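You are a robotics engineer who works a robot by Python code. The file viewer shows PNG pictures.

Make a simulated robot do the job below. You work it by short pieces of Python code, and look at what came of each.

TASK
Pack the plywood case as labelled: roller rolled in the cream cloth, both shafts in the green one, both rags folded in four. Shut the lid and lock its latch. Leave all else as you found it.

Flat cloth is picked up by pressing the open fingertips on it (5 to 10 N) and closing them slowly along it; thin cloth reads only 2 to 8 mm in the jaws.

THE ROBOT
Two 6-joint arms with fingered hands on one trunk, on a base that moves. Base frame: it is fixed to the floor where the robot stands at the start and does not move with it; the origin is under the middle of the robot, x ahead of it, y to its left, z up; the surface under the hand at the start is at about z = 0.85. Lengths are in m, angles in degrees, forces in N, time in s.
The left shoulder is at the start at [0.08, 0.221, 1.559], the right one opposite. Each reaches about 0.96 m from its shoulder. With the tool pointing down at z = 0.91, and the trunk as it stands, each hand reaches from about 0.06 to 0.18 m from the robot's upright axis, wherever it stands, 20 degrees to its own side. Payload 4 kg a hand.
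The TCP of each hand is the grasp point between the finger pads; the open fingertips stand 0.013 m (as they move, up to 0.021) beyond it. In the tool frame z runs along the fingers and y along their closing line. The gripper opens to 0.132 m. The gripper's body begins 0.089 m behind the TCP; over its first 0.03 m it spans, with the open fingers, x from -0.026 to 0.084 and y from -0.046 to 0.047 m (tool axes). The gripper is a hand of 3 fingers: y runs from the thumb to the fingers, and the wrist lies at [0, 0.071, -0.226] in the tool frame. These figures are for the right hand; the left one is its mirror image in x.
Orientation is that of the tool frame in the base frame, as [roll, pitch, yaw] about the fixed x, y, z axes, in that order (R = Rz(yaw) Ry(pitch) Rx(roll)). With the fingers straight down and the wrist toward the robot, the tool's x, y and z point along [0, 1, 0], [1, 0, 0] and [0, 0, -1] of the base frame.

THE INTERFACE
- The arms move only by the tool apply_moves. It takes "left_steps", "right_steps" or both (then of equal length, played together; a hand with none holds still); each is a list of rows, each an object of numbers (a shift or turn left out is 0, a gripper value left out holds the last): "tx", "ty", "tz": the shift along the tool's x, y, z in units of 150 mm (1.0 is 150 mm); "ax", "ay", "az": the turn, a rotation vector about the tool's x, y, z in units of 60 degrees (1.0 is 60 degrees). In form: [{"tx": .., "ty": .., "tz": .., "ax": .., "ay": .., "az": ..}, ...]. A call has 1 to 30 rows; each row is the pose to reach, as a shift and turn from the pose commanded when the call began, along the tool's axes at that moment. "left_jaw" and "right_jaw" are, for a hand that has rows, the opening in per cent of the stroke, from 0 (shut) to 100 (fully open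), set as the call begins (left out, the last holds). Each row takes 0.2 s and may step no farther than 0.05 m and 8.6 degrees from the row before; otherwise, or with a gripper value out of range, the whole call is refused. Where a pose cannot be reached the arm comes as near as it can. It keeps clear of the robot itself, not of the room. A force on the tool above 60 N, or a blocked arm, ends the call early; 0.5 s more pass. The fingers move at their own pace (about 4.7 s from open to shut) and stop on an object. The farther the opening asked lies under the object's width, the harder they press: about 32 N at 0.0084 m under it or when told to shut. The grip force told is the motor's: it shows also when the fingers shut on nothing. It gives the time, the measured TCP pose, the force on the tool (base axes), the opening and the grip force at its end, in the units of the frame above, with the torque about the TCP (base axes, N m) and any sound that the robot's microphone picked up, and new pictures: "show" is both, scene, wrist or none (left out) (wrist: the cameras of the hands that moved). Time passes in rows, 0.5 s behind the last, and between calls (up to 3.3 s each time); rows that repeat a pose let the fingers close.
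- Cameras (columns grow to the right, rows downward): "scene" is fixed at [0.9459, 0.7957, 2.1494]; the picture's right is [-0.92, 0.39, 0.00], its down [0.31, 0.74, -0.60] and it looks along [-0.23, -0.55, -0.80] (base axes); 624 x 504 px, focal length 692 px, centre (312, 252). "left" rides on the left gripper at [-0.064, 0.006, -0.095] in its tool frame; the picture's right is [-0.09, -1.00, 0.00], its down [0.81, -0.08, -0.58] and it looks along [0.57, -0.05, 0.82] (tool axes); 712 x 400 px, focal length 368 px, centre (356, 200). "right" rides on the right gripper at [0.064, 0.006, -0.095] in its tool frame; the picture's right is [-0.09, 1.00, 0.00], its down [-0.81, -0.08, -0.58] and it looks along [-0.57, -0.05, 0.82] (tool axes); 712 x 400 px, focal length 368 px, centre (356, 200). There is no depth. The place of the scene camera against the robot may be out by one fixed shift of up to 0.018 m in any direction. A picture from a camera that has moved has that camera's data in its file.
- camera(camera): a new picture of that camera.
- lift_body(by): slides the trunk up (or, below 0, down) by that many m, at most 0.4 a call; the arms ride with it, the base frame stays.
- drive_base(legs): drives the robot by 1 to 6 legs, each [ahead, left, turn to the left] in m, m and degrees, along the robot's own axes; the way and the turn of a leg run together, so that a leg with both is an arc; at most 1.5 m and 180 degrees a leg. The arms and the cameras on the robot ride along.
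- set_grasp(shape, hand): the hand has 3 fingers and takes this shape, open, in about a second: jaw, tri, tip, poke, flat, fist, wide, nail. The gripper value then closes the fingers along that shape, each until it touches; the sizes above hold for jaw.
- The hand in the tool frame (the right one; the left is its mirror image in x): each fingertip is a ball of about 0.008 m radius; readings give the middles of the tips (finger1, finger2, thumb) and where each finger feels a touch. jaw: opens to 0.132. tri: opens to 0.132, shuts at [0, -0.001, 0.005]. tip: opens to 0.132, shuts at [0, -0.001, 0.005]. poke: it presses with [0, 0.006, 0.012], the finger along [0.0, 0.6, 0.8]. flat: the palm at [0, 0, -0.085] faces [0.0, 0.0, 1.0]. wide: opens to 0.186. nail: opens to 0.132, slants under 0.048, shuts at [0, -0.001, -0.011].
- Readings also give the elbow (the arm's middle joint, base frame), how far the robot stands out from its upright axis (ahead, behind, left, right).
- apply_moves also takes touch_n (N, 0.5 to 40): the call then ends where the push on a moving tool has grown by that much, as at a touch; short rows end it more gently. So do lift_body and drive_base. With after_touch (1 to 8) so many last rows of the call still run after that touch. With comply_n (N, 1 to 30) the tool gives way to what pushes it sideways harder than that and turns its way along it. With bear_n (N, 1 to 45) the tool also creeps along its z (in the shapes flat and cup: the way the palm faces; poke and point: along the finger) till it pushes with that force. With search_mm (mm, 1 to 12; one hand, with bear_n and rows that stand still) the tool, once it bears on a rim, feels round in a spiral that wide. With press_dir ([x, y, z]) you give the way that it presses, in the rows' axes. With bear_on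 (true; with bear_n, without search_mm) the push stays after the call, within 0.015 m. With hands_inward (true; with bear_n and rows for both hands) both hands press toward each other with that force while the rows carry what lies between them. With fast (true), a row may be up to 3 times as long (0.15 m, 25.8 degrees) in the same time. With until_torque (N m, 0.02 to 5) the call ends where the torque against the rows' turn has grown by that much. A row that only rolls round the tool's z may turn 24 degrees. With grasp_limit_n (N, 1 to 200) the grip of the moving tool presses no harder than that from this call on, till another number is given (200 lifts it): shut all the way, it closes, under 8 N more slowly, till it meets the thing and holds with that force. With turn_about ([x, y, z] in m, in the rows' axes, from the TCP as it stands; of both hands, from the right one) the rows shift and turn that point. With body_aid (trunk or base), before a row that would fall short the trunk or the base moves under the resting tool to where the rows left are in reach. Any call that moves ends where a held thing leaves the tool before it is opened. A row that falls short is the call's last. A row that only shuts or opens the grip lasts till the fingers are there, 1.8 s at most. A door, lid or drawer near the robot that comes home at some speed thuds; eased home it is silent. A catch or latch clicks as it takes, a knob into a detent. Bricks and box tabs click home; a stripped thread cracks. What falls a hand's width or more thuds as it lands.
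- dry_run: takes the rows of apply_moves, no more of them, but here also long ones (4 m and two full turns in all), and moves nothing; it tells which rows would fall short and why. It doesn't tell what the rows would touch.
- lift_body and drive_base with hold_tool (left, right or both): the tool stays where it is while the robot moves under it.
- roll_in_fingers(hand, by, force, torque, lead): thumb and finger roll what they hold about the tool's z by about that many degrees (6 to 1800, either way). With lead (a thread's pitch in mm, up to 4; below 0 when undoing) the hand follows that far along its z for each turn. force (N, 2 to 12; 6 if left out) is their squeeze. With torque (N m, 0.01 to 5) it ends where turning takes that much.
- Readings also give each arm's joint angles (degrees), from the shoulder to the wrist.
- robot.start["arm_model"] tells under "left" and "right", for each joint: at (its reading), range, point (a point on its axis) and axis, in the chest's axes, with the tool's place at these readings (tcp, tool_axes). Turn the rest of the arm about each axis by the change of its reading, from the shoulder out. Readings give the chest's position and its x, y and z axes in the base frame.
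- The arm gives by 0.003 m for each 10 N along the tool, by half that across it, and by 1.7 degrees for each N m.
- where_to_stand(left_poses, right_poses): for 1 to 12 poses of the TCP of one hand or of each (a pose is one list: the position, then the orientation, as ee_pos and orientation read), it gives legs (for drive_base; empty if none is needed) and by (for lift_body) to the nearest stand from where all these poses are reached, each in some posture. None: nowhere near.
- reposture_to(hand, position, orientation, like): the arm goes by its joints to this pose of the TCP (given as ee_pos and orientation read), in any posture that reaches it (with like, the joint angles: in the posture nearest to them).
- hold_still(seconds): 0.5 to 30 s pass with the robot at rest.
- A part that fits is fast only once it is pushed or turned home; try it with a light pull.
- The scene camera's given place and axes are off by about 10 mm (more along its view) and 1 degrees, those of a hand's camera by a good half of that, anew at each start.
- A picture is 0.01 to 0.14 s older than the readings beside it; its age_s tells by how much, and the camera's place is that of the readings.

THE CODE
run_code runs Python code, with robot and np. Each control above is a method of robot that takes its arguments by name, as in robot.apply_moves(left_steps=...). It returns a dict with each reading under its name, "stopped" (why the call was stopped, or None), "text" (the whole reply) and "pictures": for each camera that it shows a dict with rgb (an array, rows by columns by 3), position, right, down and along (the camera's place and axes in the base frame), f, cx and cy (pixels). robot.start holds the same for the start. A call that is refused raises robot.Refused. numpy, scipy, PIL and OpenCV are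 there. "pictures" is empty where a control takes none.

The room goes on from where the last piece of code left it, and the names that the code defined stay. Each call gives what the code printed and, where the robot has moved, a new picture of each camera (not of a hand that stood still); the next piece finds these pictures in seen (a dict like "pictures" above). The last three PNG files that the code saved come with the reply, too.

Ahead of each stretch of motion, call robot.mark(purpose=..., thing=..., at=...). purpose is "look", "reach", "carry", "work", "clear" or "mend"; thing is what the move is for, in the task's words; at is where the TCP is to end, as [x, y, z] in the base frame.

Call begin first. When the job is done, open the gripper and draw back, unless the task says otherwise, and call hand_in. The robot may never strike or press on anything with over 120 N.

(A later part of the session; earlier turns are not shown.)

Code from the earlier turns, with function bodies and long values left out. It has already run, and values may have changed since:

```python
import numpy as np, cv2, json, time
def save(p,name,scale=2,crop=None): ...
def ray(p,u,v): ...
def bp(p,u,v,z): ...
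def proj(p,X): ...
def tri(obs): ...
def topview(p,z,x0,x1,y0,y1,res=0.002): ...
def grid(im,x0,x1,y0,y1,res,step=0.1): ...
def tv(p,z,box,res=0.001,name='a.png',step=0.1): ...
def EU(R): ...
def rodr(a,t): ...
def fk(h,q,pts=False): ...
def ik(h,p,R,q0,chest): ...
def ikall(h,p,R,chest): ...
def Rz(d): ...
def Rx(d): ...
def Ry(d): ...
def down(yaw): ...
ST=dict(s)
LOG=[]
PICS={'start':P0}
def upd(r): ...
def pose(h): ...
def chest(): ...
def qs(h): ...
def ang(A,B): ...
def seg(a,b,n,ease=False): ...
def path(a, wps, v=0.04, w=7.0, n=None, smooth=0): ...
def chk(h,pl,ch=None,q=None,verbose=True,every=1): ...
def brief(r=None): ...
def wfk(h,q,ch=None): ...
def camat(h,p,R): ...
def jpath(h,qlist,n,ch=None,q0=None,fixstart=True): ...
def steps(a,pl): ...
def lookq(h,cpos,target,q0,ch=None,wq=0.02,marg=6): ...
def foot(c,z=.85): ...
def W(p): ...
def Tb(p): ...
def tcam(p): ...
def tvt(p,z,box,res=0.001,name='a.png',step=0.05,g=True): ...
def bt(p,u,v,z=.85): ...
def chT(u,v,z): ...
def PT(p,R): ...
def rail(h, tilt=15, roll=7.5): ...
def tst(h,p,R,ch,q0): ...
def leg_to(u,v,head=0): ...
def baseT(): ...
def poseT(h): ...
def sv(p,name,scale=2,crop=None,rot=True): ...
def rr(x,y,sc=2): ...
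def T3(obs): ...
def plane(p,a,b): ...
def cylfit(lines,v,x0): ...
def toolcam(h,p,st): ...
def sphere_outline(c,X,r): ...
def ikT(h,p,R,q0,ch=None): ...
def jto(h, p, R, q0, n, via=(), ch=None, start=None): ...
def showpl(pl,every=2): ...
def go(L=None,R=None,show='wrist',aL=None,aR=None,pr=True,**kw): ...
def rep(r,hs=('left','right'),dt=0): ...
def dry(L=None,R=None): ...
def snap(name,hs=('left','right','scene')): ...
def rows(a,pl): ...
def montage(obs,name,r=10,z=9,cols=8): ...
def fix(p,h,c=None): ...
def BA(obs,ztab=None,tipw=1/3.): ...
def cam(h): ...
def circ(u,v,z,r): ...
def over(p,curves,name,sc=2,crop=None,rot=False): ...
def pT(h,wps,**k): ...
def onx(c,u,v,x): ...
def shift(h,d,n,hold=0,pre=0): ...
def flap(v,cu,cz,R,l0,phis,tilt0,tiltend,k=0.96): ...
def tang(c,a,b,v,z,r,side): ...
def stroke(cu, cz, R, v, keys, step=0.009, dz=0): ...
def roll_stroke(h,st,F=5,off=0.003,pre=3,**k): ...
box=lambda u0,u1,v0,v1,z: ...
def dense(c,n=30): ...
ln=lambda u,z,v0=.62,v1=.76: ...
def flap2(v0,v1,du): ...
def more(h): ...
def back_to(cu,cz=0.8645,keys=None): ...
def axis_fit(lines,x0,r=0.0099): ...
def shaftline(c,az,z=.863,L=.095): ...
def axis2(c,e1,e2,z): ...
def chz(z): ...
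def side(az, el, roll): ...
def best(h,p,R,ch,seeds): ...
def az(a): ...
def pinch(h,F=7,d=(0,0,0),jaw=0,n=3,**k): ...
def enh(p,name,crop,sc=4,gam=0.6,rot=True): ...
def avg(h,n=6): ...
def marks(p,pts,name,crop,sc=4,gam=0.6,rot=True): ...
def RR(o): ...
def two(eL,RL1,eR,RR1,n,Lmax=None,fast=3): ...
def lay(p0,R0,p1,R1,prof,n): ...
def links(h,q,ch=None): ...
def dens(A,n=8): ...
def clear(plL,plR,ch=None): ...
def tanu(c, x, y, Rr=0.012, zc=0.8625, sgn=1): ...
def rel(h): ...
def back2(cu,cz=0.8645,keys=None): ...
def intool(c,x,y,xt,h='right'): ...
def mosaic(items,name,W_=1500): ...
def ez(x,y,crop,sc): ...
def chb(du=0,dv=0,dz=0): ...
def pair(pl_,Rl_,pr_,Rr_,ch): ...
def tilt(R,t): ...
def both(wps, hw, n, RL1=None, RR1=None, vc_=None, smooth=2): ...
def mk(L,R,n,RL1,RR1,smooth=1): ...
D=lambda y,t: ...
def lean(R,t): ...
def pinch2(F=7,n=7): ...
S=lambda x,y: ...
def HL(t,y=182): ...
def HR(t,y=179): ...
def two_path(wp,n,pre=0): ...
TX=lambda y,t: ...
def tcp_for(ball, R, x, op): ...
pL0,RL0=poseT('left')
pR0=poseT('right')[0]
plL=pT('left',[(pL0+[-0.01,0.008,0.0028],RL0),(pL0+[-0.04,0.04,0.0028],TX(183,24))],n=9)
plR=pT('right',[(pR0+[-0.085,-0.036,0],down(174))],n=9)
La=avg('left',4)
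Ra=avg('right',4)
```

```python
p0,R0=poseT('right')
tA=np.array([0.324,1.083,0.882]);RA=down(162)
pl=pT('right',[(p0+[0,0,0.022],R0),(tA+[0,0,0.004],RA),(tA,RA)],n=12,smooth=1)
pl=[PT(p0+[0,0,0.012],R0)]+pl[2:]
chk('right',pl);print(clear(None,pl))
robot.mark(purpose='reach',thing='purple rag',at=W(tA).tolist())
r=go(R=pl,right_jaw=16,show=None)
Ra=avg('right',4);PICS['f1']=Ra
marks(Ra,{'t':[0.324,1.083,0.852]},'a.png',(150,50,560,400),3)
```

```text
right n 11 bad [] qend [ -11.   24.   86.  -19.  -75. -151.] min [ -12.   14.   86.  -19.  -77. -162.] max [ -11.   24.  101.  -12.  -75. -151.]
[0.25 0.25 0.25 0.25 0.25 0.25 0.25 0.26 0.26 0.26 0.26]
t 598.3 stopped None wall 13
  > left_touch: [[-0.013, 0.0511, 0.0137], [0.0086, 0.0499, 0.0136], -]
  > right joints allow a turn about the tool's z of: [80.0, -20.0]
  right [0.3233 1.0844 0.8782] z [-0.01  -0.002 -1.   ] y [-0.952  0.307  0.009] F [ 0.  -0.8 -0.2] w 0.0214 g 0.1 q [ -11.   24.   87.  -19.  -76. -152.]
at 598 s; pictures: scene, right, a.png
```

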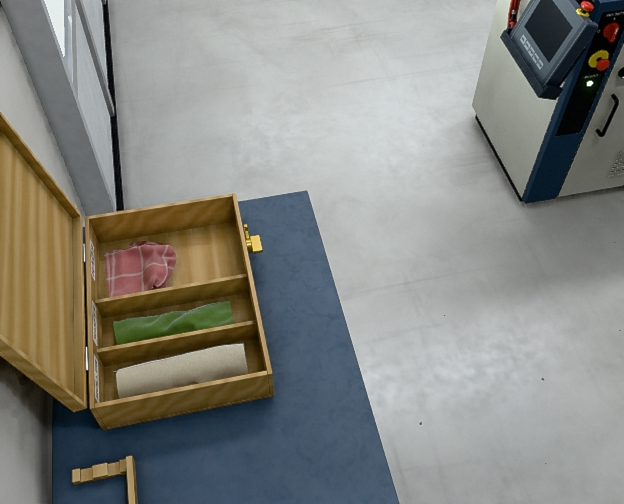

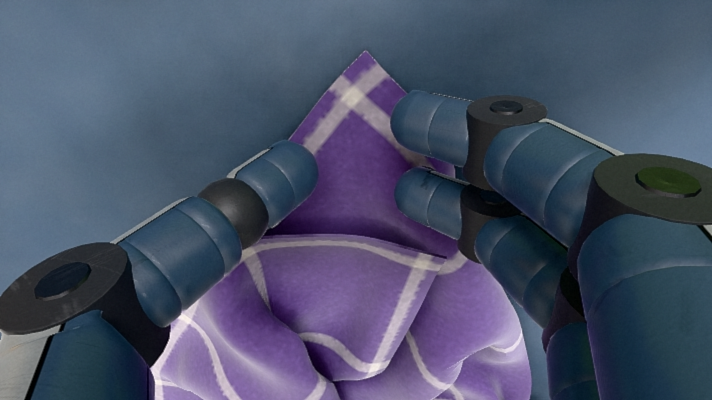

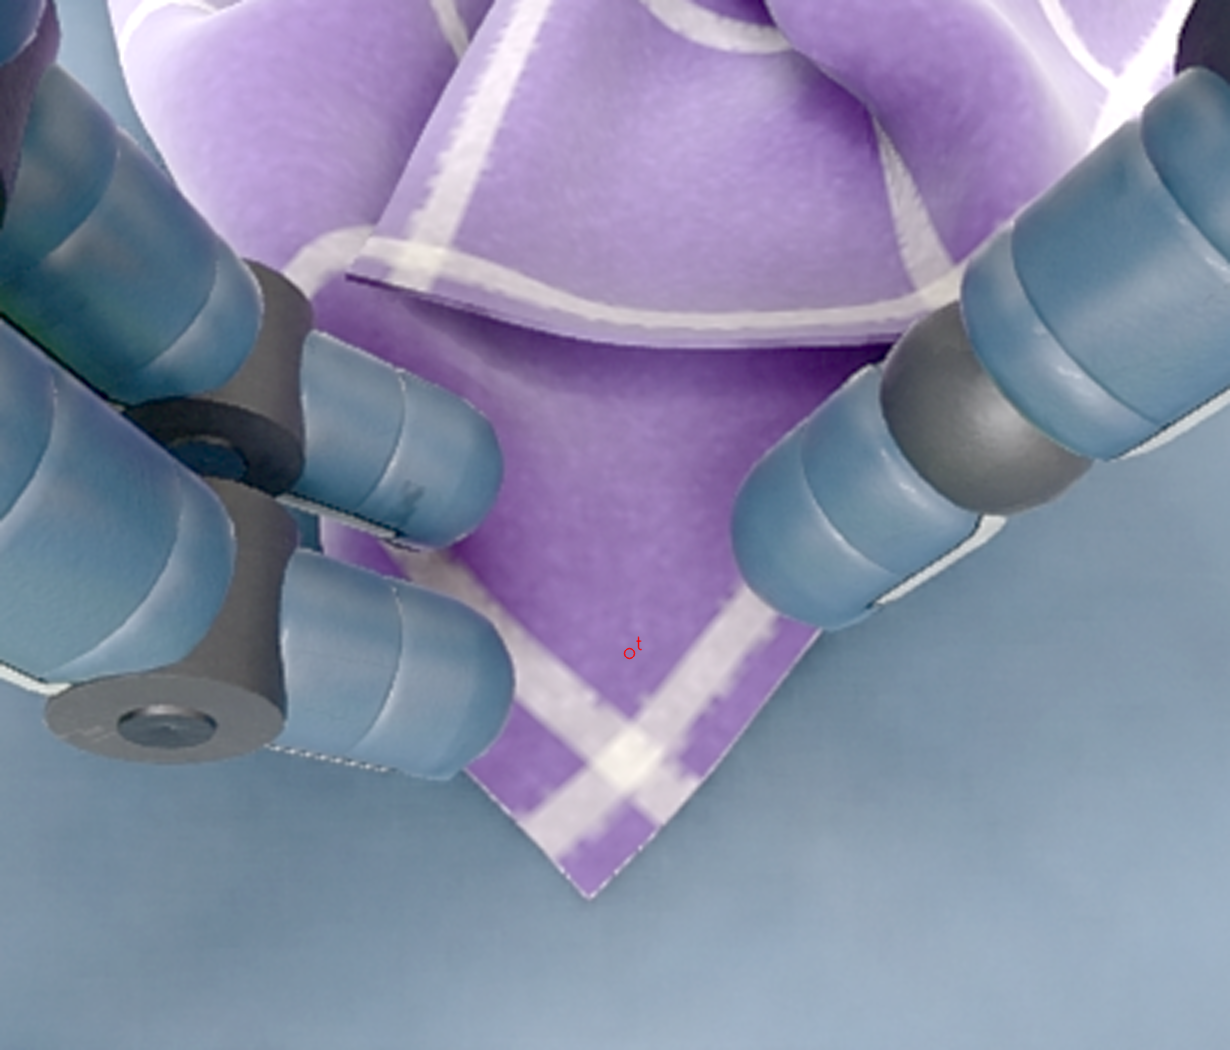

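```python
tA=np.array([0.3248,1.0845,0.867])
robot.mark(purpose='reach',thing='purple rag',at=W(tA).tolist())
go(R=pT('right',[(tA,RA)],n=2),show=None,pr=False)
r=pinch('right');print(ST['right_fingertips'])
Ra=avg('right',4);PICS['f2']=Ra
enh(Ra,'a.png',(150,50,560,400),3)
```

```text
t 603.3 stopped None wall 14
  > left_mean force: [-1.34, -1.11, 12.95]
  > left_touch: [[-0.0122, 0.05, 0.0139], -, -]
  > right_mean force: [-0.1, -0.34, 1.37]
  > right joints allow a turn about the tool's z of: [90.0, -20.0]
  right [0.3246 1.0841 0.8602] z [ 0.003 -0.003 -1.   ] y [-0.952  0.306 -0.003] F [ 0.1 -0.4  0.4] w 0.0 g 31.3 q [ -11.   23.   85.  -20.  -72. -150.]
[[0.0121, -0.006, 0.0], [-0.0113, -0.0078, 0.001], [0.0002, 0.0077, -0.0018]]
at 604 s; pictures: scene, right, a.png
```

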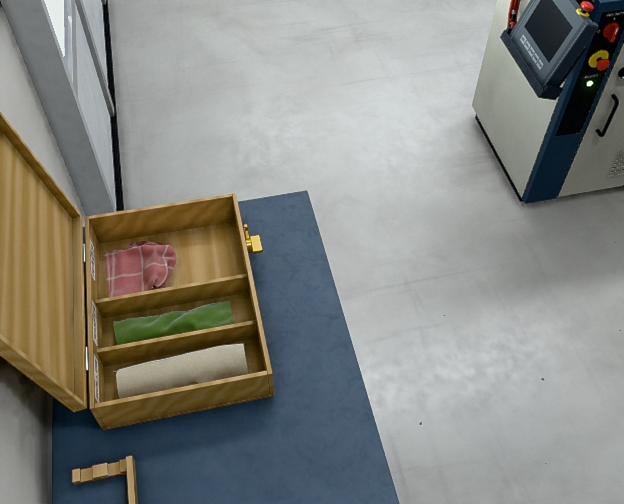

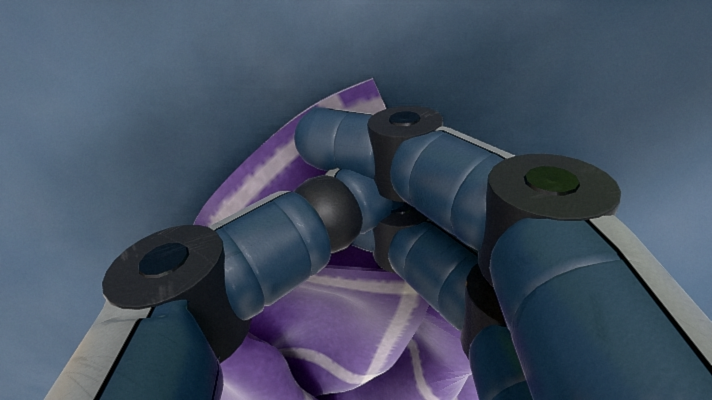

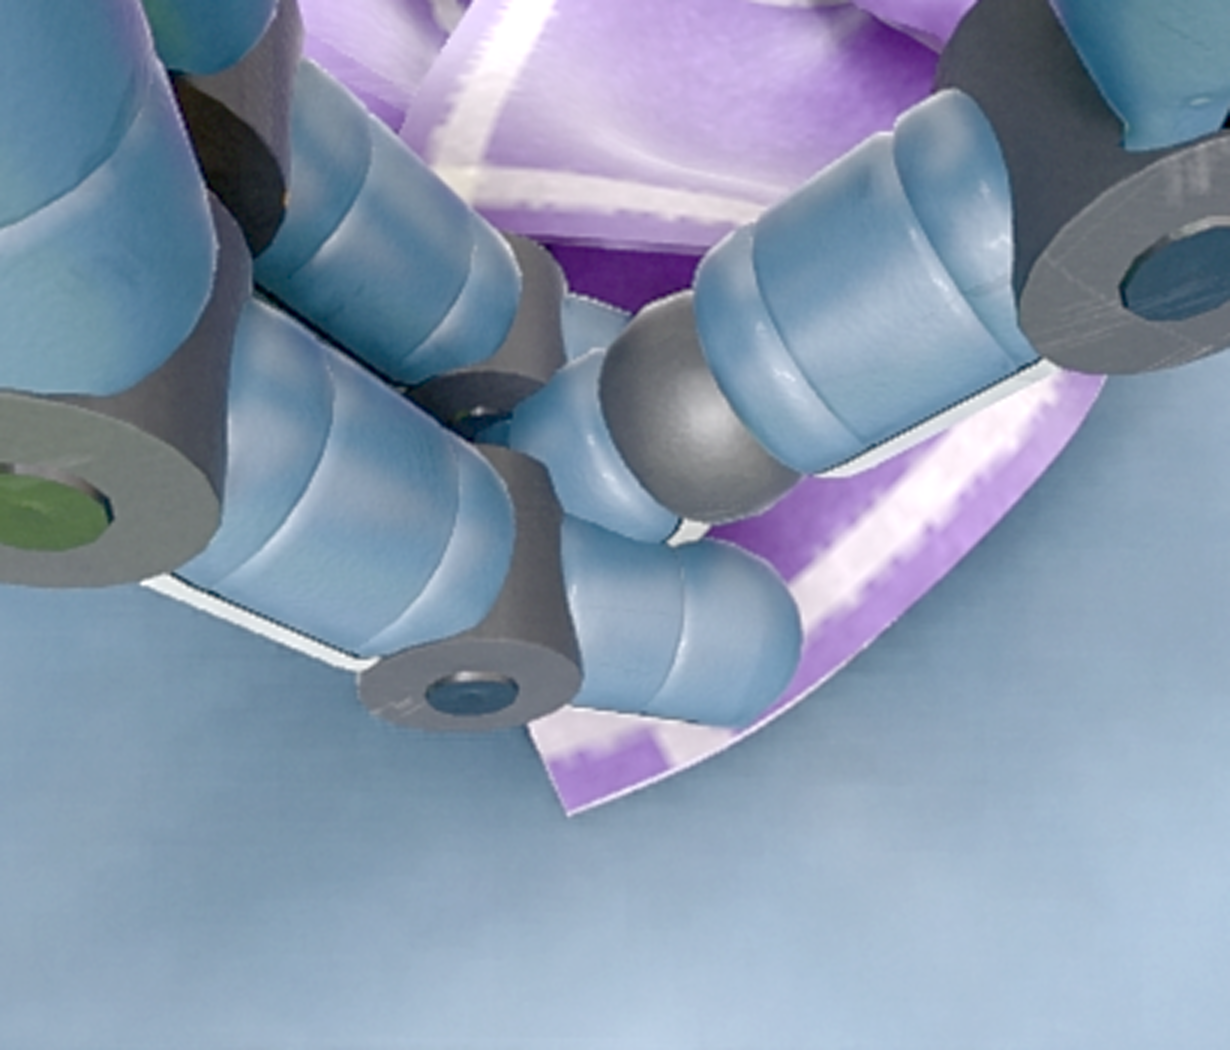

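```python
prev={'left':0,'right':0}
for i,e in enumerate(LOG):
    for h in ('left','right'):
        g=e.get(h+'_finger_force')
        if g is None: continue
        if g>10 and prev[h]<=10 and e.get('t',0)>150:
            b=LOG[i-1]
            print(i,e['t'],h,e.get(h+'_shape'),'w0',b.get(h+'_gripper_width'),'z0',b.get(h+'_ee_pos')[2],'F0',b.get(h+'_ft_force')[2],'-> w',e[h+'_gripper_width'],'z',e[h+'_ee_pos'][2],'F',e[h+'_ft_force'][2],np.array(e[h+'_fingertips'])[:,1:].tolist(),'ori',e[h+'_orientation'])
        prev[h]=g
print(LOG[-2]['text'][:1500])
```

```text
64 193.4 right jaw w0 0.0725 z0 0.8644 F0 0.0 -> w 0.0425 z 0.8645 F -0.3 [[0.0306, 0.0051], [0.0299, 0.0048], [-0.0266, 0.0037]] ori [179.7, 0.1, -100.3]
69 204.4 right jaw w0 0.0251 z0 0.8672 F0 0.8 -> w 0.0177 z 0.8655 F 0.3 [[0.0154, 0.0051], [0.0158, 0.0053], [-0.0142, 0.0024]] ori [180.0, -0.1, -151.7]
77 224.9 right jaw w0 0.0267 z0 0.8661 F0 -0.5 -> w 0.0164 z 0.8654 F -0.4 [[0.0136, 0.0063], [0.0147, 0.0049], [-0.0169, 0.0031]] ori [180.0, 0.2, -160.2]
85 244.2 left jaw w0 0.0282 z0 0.8653 F0 8.4 -> w 0.0 z 0.865 F 7.5 [[0.0048, 0.0048], [0.0034, 0.0045], [-0.0069, 0.0025]] ori [-179.7, 0.0, -55.3]
92 266.1 right jaw w0 0.0363 z0 1.0167 F0 -0.1 -> w 0.0 z 1.0166 F 0.0 [[0.0061, 0.0058], [0.0038, 0.0055], [-0.0042, 0.0053]] ori [-179.8, 48.0, -118.1]
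100 297.3 left jaw w0 0.0245 z0 0.8655 F0 8.4 -> w 0.0 z 0.8655 F 6.3 [[0.0036, 0.0044], [0.0033, 0.0053], [-0.0064, 0.0045]] ori [-179.6, 0.0, -111.9]
105 310.7 right jaw w0 0.0285 z0 0.8649 F0 -0.5 -> w 0.0164 z 0.8644 F -0.1 [[0.0162, 0.0051], [0.0163, 0.0045], [-0.0145, 0.0022]] ori [-180.0, -0.1, 170.7]
111 327.2 right jaw w0 0.0276 z0 0.8649 F0 1.4 -> w 0.0174 z 0.8642 F 0.7 [[0.0143, 0.0053], [0.0137, 0.0053], [-0.0156, 0.0019]] ori [179.8, 0.2, 168.9]
118 346.0 left jaw w0 0.0285 z0 0.8653 F0 8.3 -> w 0.0 z 0.8658 F 5.4 [[0.0039, 0.0047], [0.0032, 0.0051], [-0.0092, 0.0036]] ori [-179.5, -0.1, -100.2]
118 346.0 right jaw w0 0.0298 z0 0.8647 F0 8.2 -> w 0.0 z 0.8654 F 9.3 [[0.0044, 0.0066], [0.0045, 0.0058], [-0.0074, 0.0059]] ori [-179.5, 0.1, -100.3]
131 392.4 right jaw w0 0.0815 z0 0.8641 F0 1.8 -> w 0.0211 z 0.8599 F 0.2 [[0.0041, 0.0003], [0.0074, 0.0009], [-0.017, -0.0001]] ori [-180.0, 0.3, -99.9]
138 410.6 right jaw w0 0.018 z0 0.8783 F0 -27.7 -> w 0.013 z 0.8801 F -7.5 [[0.0098, 0.0032], [0.014, 0.004], [-0.006, 0.0011]] ori [-179.9, 0.0, 169.8]
150 437.4 right jaw w0 0.0279 z0 0.8644 F0 8.8 -> w 0.0 z 0.8643 F 5.5 [[-0.0015, 0.0031], [0.0042, 0.0056], [-0.0054, 0.0023]] ori [180.0, 0.0, -98.2]
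156 449.3 left tri w0 0.0288 z0 0.8675 F0 0.7 -> w 0.0 z 0.8673 F 0.6 [[0.0025, 0.0056], [0.0031, 0.0047], [-0.0032, 0.0031]] ori [-179.8, -0.2, -30.2]
164 465.0 right tri w0 0.022 z0 0.8641 F0 7.0 -> w 0.0 z 0.8644 F 6.9 [[-0.0034, 0.0017], [0.006, 0.005], [-0.0048, 0.0027]] ori [180.0, 0.0, -108.0]
183 535.3 left tri w0 0.0338 z0 0.8661 F0 8.0 -> w 0.0 z 0.865 F 6.8 [[0.0025, 0.0043], [-0.0046, 0.002], [-0.0057, 0.0023]] ori [-179.8, -4.2, -103.2]
183 535.3 right tri w0 0.0338 z0 0.8658 F0 8.1 -> w 0.0003 z 0.8659 F 7.2 [[0.0029, 0.0053], [0.0038, 0.0065], [-0.0133, 0.0035]] ori [179.9, 4.2, -106.1]
199 582.5 left tri w0 0.0226 z0 0.8659 F0 0.0 -> w 0.0 z 0.8661 F 0.3 [[-0.0101, -0.0004], [-0.0095, -0.0003], [0.0067, -0.0034]] ori [-179.8, 0.0, -97.0]
208 603.3 right tri w0 0.022 z0 0.8646 F0 10.5 -> w 0.0 z 0.8602 F 0.4 [[-0.006, 0.0], [-0.0078, 0.001], [0.0077, -0.0018]] ori [-179.8, -0.1, -118.0]
t: 600.1
left_ee_pos: [1.0629, 1.0093, 0.8832]
left_orientation: [-156.5, -0.1, -97.2]
left_ft_force: [-0.8, -1.3, 11.9]
left_mean force: [-1.04, -1.16, 12.27]
left_moment: [-0.25, 0.42, 0.06]
left_gripper_width: 0.079
left_finger_force: 0.1
left_shape: tri
left_fingertips: [[-0.0126, 0.048, 0.0047], [0.0117, 0.0468, 0.005], [0.0002, -0.0472, 0.004]]
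left_touch: [[-0.0124, 0.0504, 0.0148], -, -]
left_joint angles: [-12.5, 11.7, 0.0, 96.8, -18.1, -47.2, -160.7]
left_elbow: [0.597, 1.155, 0.989]
right_ee_pos: [1.0009, 0.7428, 0.8646]
right_orientation: [-179.5, 0.3, -118.1]
right_ft_force: [-1.5, -0.8, 10.5]
right_mean force: [-0.78, -0.78, 5.45]
right_moment: [0.12, 0.0, 0.02]
right_gripper_width: 0.022
right_finger_force: 0.1
right_shape: tri
right_fingertips: [[0.012, 0.0179, 0.0052], [-0.0116, 0.0177, 0.0049], [0.0005, -0.0203, 0.0043]]
right_joint angles: [-11.1, 22.8, 0.0, 85.6, -19.5, -72.6, -150.4]
right_elbow: [0.599, 0.767, 1.018]
right joints allow a turn about the tool's z of: [90.0, -20.0]
trunk travel left (down, up): [-0.601, 0.239]
robot x, y, heading: [0.3764, 0.9923, -9.3]
stands out: [0.73, 0.29, 0.31, 0.3]
chest position: [0.3771, 0.9928, 1.3487]
chest axes: [[0.9862, -0.1654, -0.0003], [0.1654, 0.9862, 0.0003], [0.0002, -0.0004, 1.0]]
at 604 s; pictures: none, as the robot has not moved
```

```python
p0,R0=poseT('right')
tA=np.array([0.325,1.090,0.880]);RA=TX(162,-2)
robot.mark(purpose='mend',thing='purple rag',at=W(tA).tolist())
pl=[PT(p0+[0,0,0.014],R0)]+pT('right',[(tA,RA)],n=1)*5
r=go(R=pl,right_jaw=25,show=None);print(ST['right_fingertips'])
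Ra=avg('right',4);PICS['f3']=Ra
p,R=poseT('right')
pts={str(i):(p+R@np.array(f))*[1,1,0]+[0,0,0.852] for i,f in enumerate(ST['right_fingertips'])}
marks(Ra,pts,'a.png',(150,50,560,400),3)
```

```text
t 605.1 stopped None wall 8
  > left_mean force: [-1.47, -1.11, 12.93]
  > left_touch: [[-0.0129, 0.0503, 0.0139], -, -]
  > right_mean force: [0.1, -0.49, 0.2]
  > right joints allow a turn about the tool's z of: [80.0, -20.0]
  right [0.3252 1.0901 0.8808] z [-0.028  0.015 -0.999] y [-0.951  0.307  0.031] F [ 0.5 -0.5  0.2] w 0.0335 g 0.1 q [ -11.   25.   86.  -18.  -77. -151.]
[[0.0125, 0.024, 0.0041], [-0.0117, 0.024, 0.0059], [-0.0006, -0.026, 0.0042]]
at 605 s; pictures: scene, right, a.png
```

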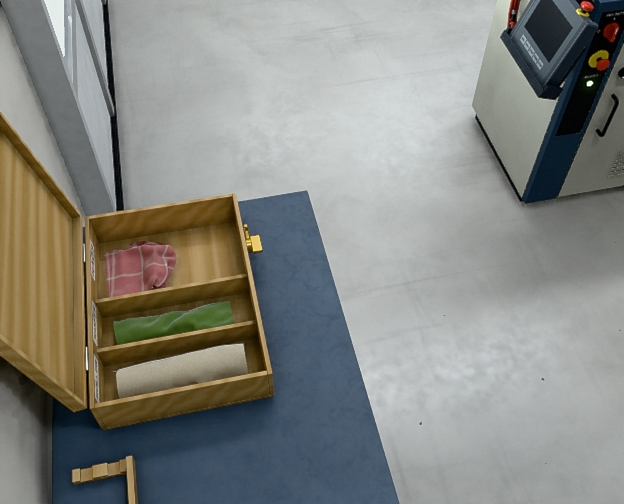

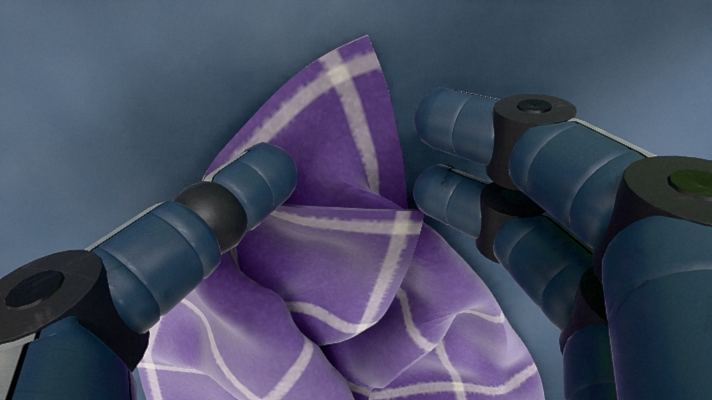

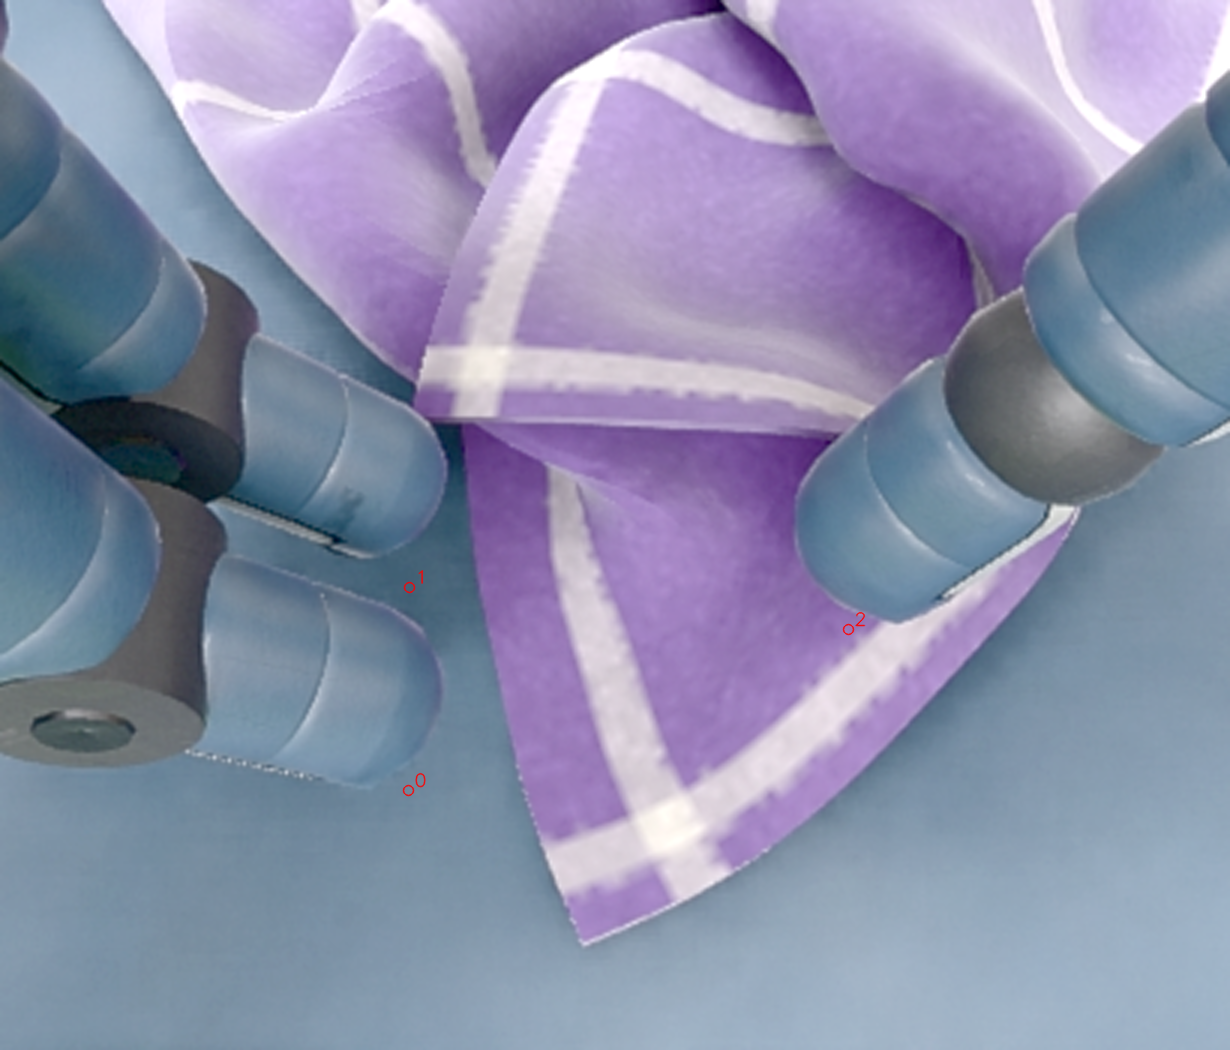

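```python
cr=(150,50,560,400)
for n,(x,y) in dict(tip=(583,943),e1=(520,770),e1b=(480,580),e1c=(465,430),e2=(760,855),e2b=(930,700),e2c=(1070,525),X=(675,822)).items():
    print(n,np.round(bt(Ra,*ez(x,y,cr,3),0.852),4))
print(T3([(PICS['f1'],*ez(347,277,cr,3)),(Ra,*ez(418,417,cr,3))]))
for z in (0.86,0.87,0.88): print('B',z,np.round(bt(Ra,*ez(418,417,cr,3),z),3),np.round(bt(Ra,*ez(820,436,cr,3),z),3))
tvt(Ra,0.852,(0.26,0.42,1.03,1.19),0.0002,'a.png',step=0.02)
```

```text
tip [0.3095 1.0643 0.852 ]
e1 [0.31   1.0828 0.852 ]
e1b [0.3137 1.1062 0.852 ]
e1c [0.3194 1.128  0.852 ]
e2 [0.329  1.0647 0.852 ]
e2b [0.3537 1.0718 0.852 ]
e2c [0.3812 1.0838 0.852 ]
X [0.3226 1.0712 0.852 ]
(array([0.306 , 1.0627, 0.9387]), [array([-17.4,   6.2]), array([17.7, -7. ])])
B 0.86 [0.314 1.126 0.86 ] [0.357 1.103 0.86 ]
B 0.87 [0.313 1.118 0.87 ] [0.352 1.097 0.87 ]
B 0.88 [0.312 1.11  0.88 ] [0.347 1.091 0.88 ]
at 605 s; pictures: a.png
```

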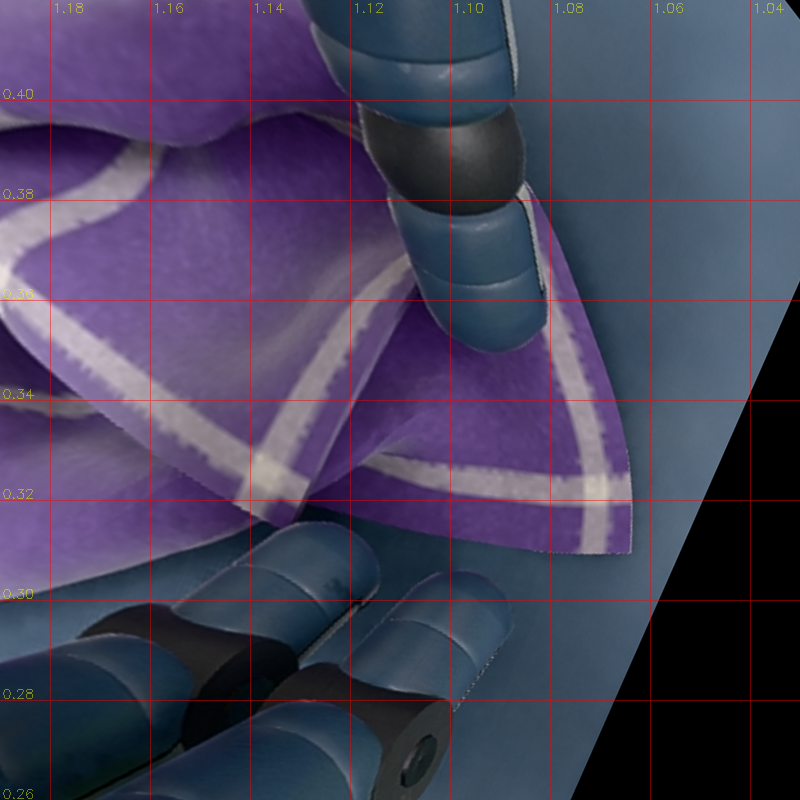

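```python
M0=np.array(ST['right_moment']);F0=np.array(ST['right_ft_force']);print(M0,F0)
tA=np.array([0.3405,1.0825,0.867]);RA=TX(177,-1.5)
robot.mark(purpose='mend',thing='purple rag',at=W(tA).tolist())
pl=pT('right',[(tA+[0,0,0.012],RA)],n=3)+[PT(tA+[0,0,0.006],RA),PT(tA,RA)]
chk('right',pl)
go(R=pl,right_jaw=23,show=None);M1=np.array(ST['right_moment']);F1=np.array(ST['right_ft_force']);print(M1,F1)
go(R=[pose('right')]*3,bear_n=7,show=None);M2=np.array(ST['right_moment']);F2=np.array(ST['right_ft_force']);print(M2,F2)
def cop(h,M0=np.zeros(3),F0=np.zeros(3)):
    p,R=pose(h);M=R.T@(np.array(ST[h+'_moment'])-M0);F=R.T@(np.array(ST[h+'_ft_force'])-F0)
    return np.round([(0.012*F[0]-M[1])/F[2],(M[0]+0.012*F[1])/F[2]],4),np.round(F,1)
print(cop('right',M1,F1),ST['right_fingertips'])
Ra=avg('right',4);PICS['f4']=Ra;enh(Ra,'a.png',cr,3)
```

```text
[0.1  0.08 0.01] [ 0.4 -0.6  0.2]
right n 5 bad [] qend [  -9.   26.   81.   -8.  -70. -168.] min [ -10.   26.   81.  -15.  -74. -168.] max [  -9.   26.   84.   -8.  -70. -157.]
t 606.6 stopped None wall 6
  > left_touch: [[-0.0125, 0.0494, 0.0138], -, -]
  > right joints allow a turn about the tool's z of: [110.0, 0.0]
  right [0.3398 1.0822 0.8665] z [-0.033 -0.002 -0.999] y [-0.998  0.056  0.033] F [ 0.5 -0.5  1. ] w 0.0301 g 0.1 q [  -9.   26.   82.   -8.  -70. -167.]
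[0.1  0.08 0.02] [ 0.4 -0.6  1. ]
t 607.3 stopped None wall 3
  > left_mean force: [-1.27, -1.21, 12.52]
  > left_touch: [[-0.0123, 0.0501, 0.0142], -, -]
  > right_mean force: [0.14, -0.23, 3.46]
  > right joints allow a turn about the tool's z of: [110.0, 0.0]
  right [0.341  1.0822 0.8652] z [-0.028 -0.    -1.   ] y [-0.998  0.056  0.028] F [0.1 0.  5.7] w 0.0304 g 0.0 q [  -9.   26.   82.   -8.  -70. -167.]
[ 0.03 -0.07  0.03] [0.1 0.  5.7]
(array([ 0.0085, -0.036 ]), array([-0.5,  0.6, -4.7])) [[0.0127, 0.0224, 0.0049], [-0.012, 0.0229, 0.0052], [-0.0008, -0.0235, 0.0041]]
at 607 s; pictures: scene, right, a.png
```

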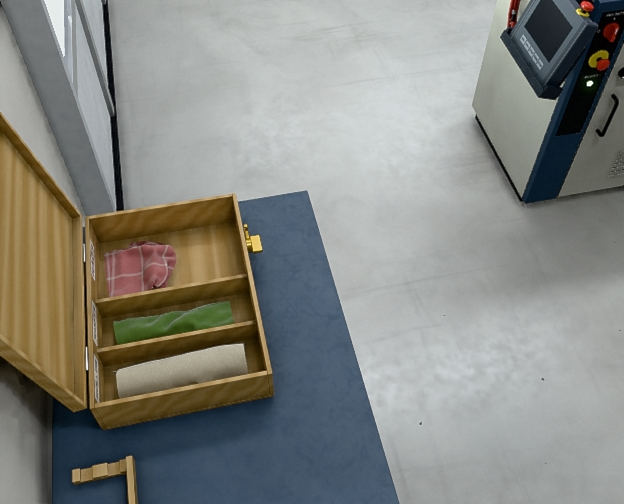

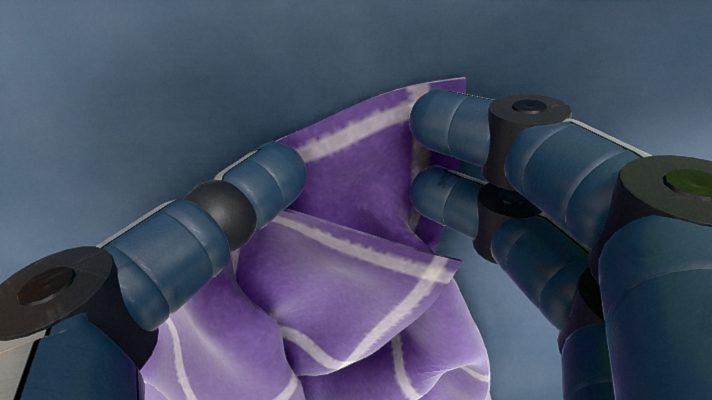

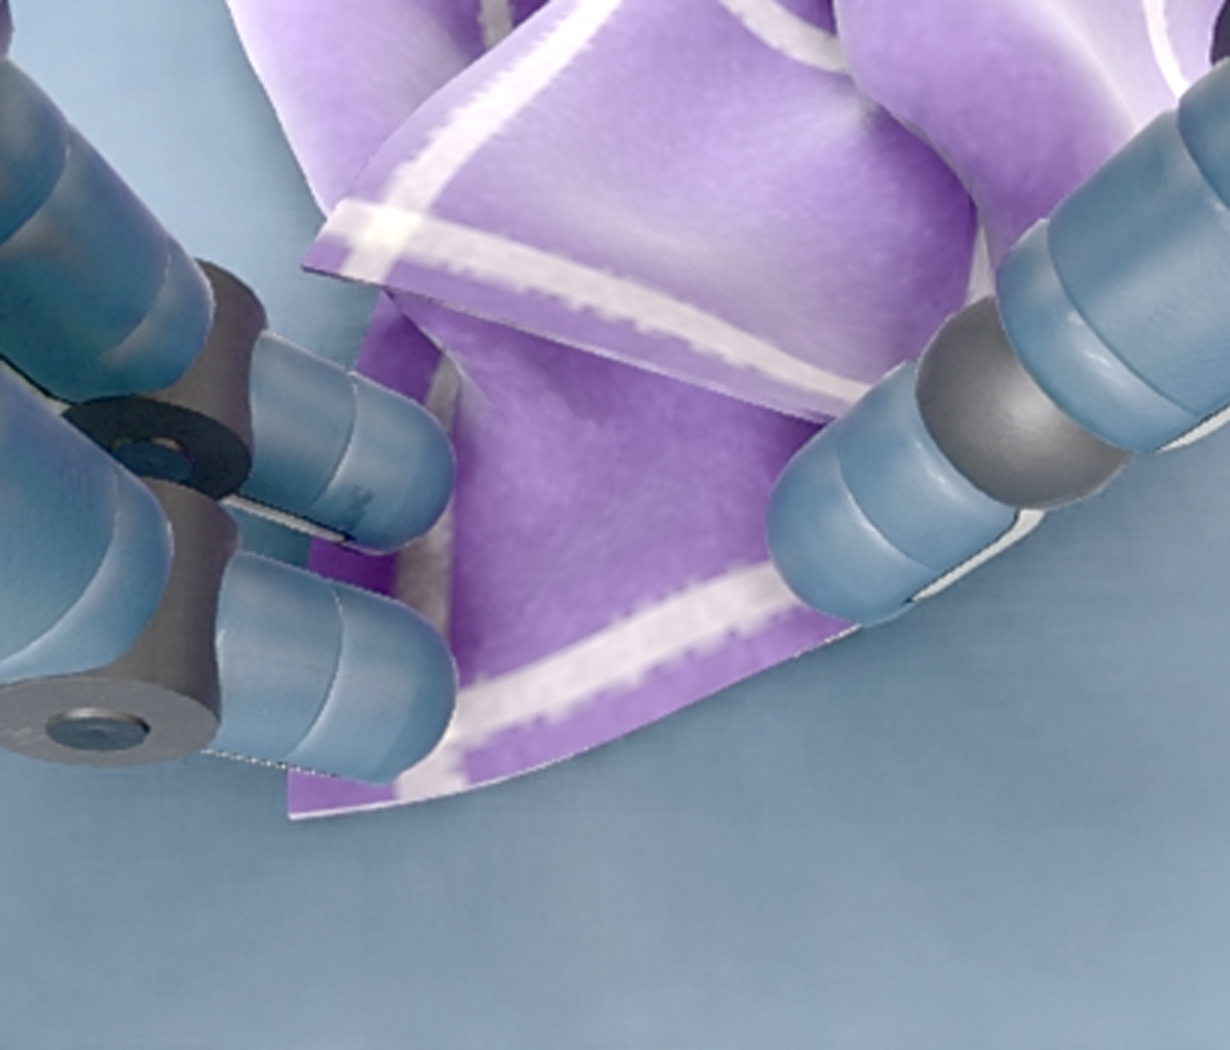

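```python
p,R=poseT('right');RA=TX(177,-0.3)
robot.mark(purpose='mend',thing='purple rag',at=W(p).tolist())
go(R=[PT(p,RA)]*3,bear_n=8,show=None);print(cop('right',M1,F1*[1,1,0]+[0,0,0.2]))
r=go(R=[pose('right')]*7,right_jaw=0,bear_n=8,show=None);print(ST['right_fingertips'])
Ra=avg('right',4);PICS['f5']=Ra;enh(Ra,'a.png',cr,3)
```

```text
t 608.5 stopped None wall 6
  > left_mean force: [-0.94, -1.2, 12.2]
  > left_touch: [[-0.0124, 0.0489, 0.0141], -, -]
  > right_mean force: [-1.07, -0.48, 8.19]
  > right joints allow a turn about the tool's z of: [110.0, 0.0]
  right [0.3402 1.0823 0.8649] z [ 0.     0.003 -1.   ] y [-0.998  0.056  0.   ] F [-0.6 -0.7 10. ] w 0.0301 g 0.1 q [  -9.   24.   83.   -8.  -68. -167.]
(array([ 0.    , -0.0045]), array([ 0.2,  1.1, -9.8]))
t 611.9 stopped None wall 20
  > left_mean force: [-1.17, -0.9, 12.65]
  > left_touch: [[-0.0125, 0.0504, 0.0145], -, -]
  > right_mean force: [-0.38, -0.67, 7.22]
  > right joints allow a turn about the tool's z of: [110.0, 0.0]
  right [0.3411 1.0823 0.8643] z [-0.001  0.005 -1.   ] y [-0.998  0.056  0.002] F [-0.5 -0.8  7.6] w 0.0 g 31.4 q [  -9.   25.   83.   -8.  -68. -167.]
[[0.0123, 0.0037, 0.004], [-0.0119, 0.0042, 0.0048], [0.0006, -0.0062, 0.0045]]
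at 612 s; pictures: scene, right, a.png
```

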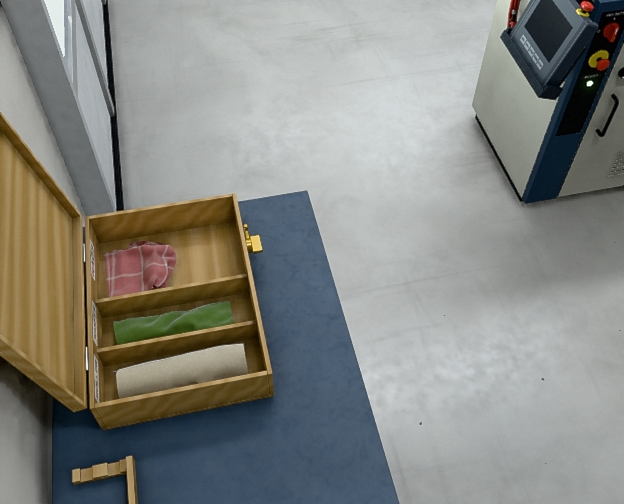

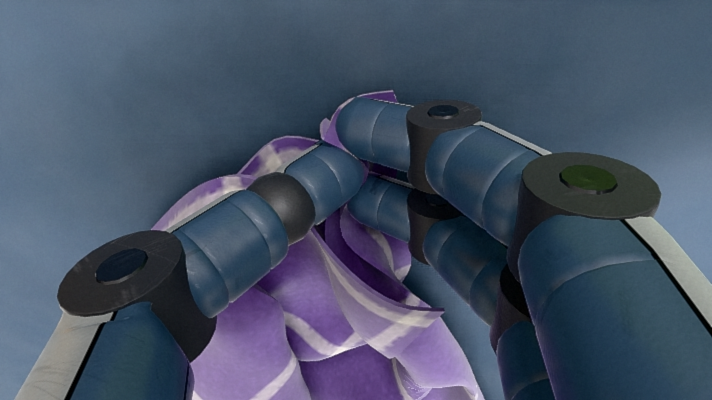

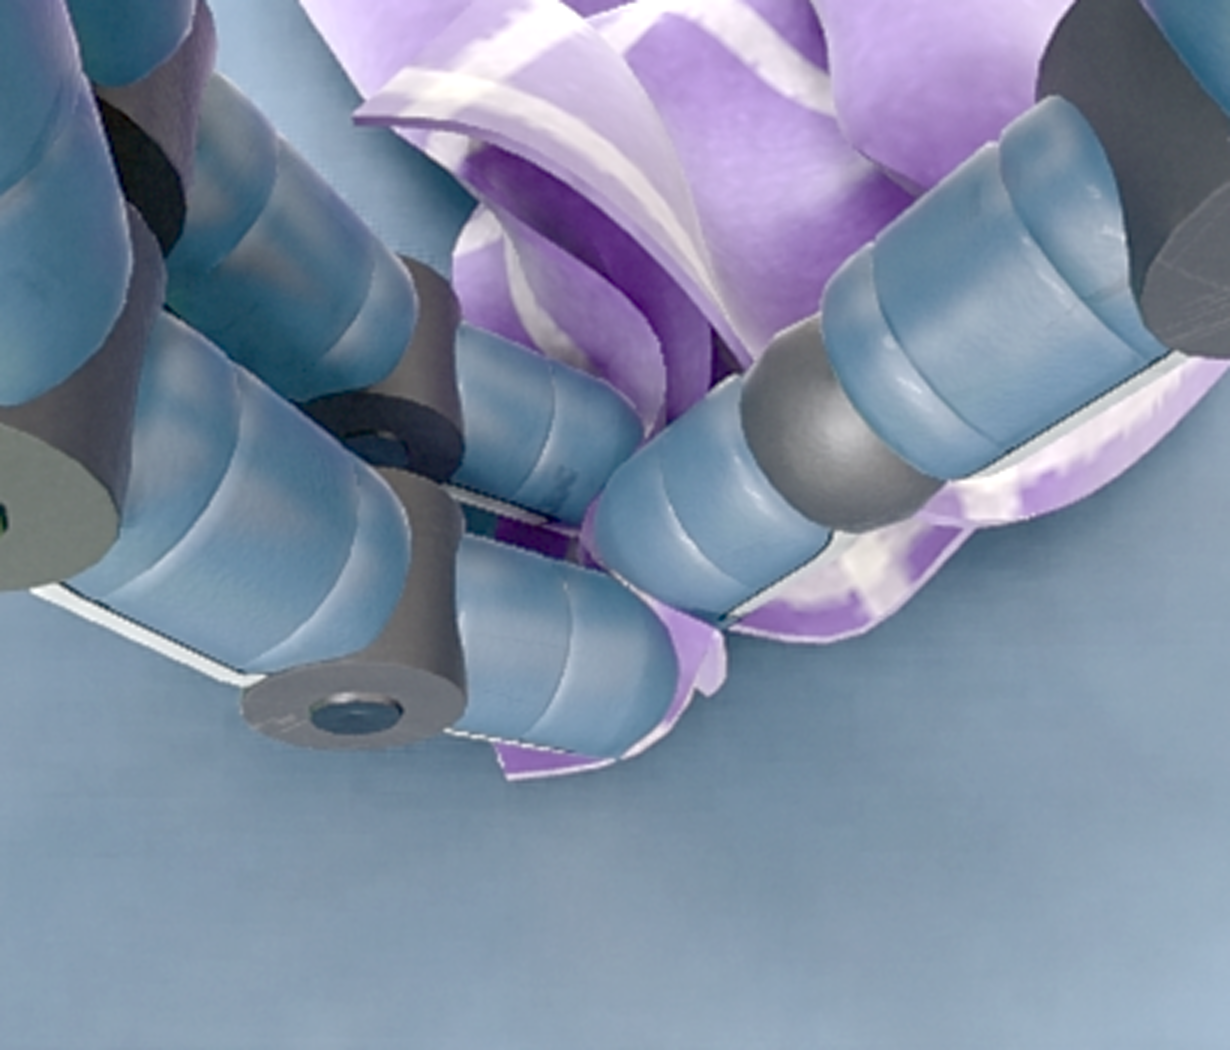

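```python
La=avg('left',8);PICS['f6']=La
cl=(330,20,570,260);enh(La,'a.png',cl,5)
print([k for k in PICS if k.startswith('e')],{k:type(PICS[k]) for k in PICS if k.startswith('e')})
print(Tb(np.array(La['position'])))
```

```text
['e0', 'e1', 'e2', 'e3', 'e4', 'e5'] {'e0': <class 'dict'>, 'e1': <class 'dict'>, 'e2': <class 'dict'>, 'e3': <class 'dict'>, 'e4': <class 'dict'>, 'e5': <class 'dict'>}
[0.2898 1.4202 0.9643]
at 612 s; pictures: a.png
```

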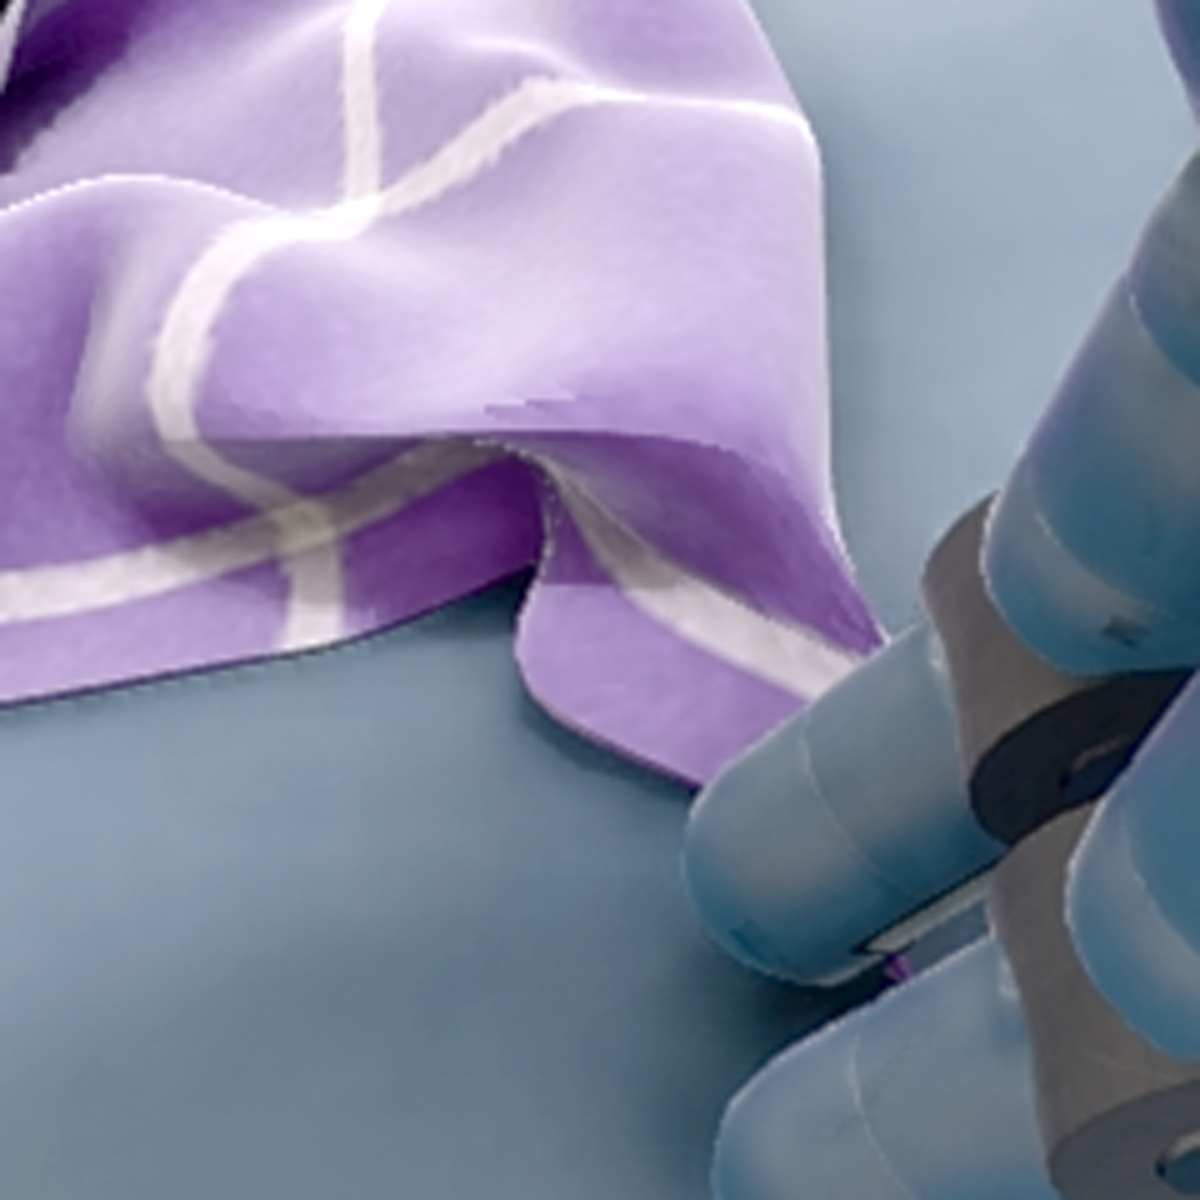

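```python
p,R=poseT('left');e=p+[-0.044,-0.009,0]
pl=pT('left',[(e,lean(R,2))],n=6);chk('left',pl)
robot.mark(purpose='work',thing='purple rag',at=W(e).tolist())
go(L=pl,show=None);print(ST['left_fingertips'])
La=avg('left',6);PICS['f7']=La;enh(La,'a.png',(250,0,600,300),4)
```

```text
left n 6 bad [] qend [ -16.    6.  103.  -22.  -50. -159.] min [ -16.    6.   97.  -22.  -50. -160.] max [ -13.   11.  103.  -19.  -47. -159.]
t 613.7 stopped None wall 10
  > left_touch: [[-0.0069, 0.0488, 0.0146], -, -]
  > left joints allow a turn about the tool's z of: [10.0, -110.0]
  left [0.2972 1.3498 0.8832] z [ 0.406  0.053 -0.912] y [-0.912 -0.034 -0.408] F [ 3.4  1.  14. ] w 0.0778 g 0.0 q [ -16.    6.  104.  -23.  -49. -158.]
[[-0.0129, 0.0468, 0.0056], [0.0117, 0.0458, 0.0049], [0.0002, -0.0472, 0.004]]
at 614 s; pictures: scene, left, a.png
```

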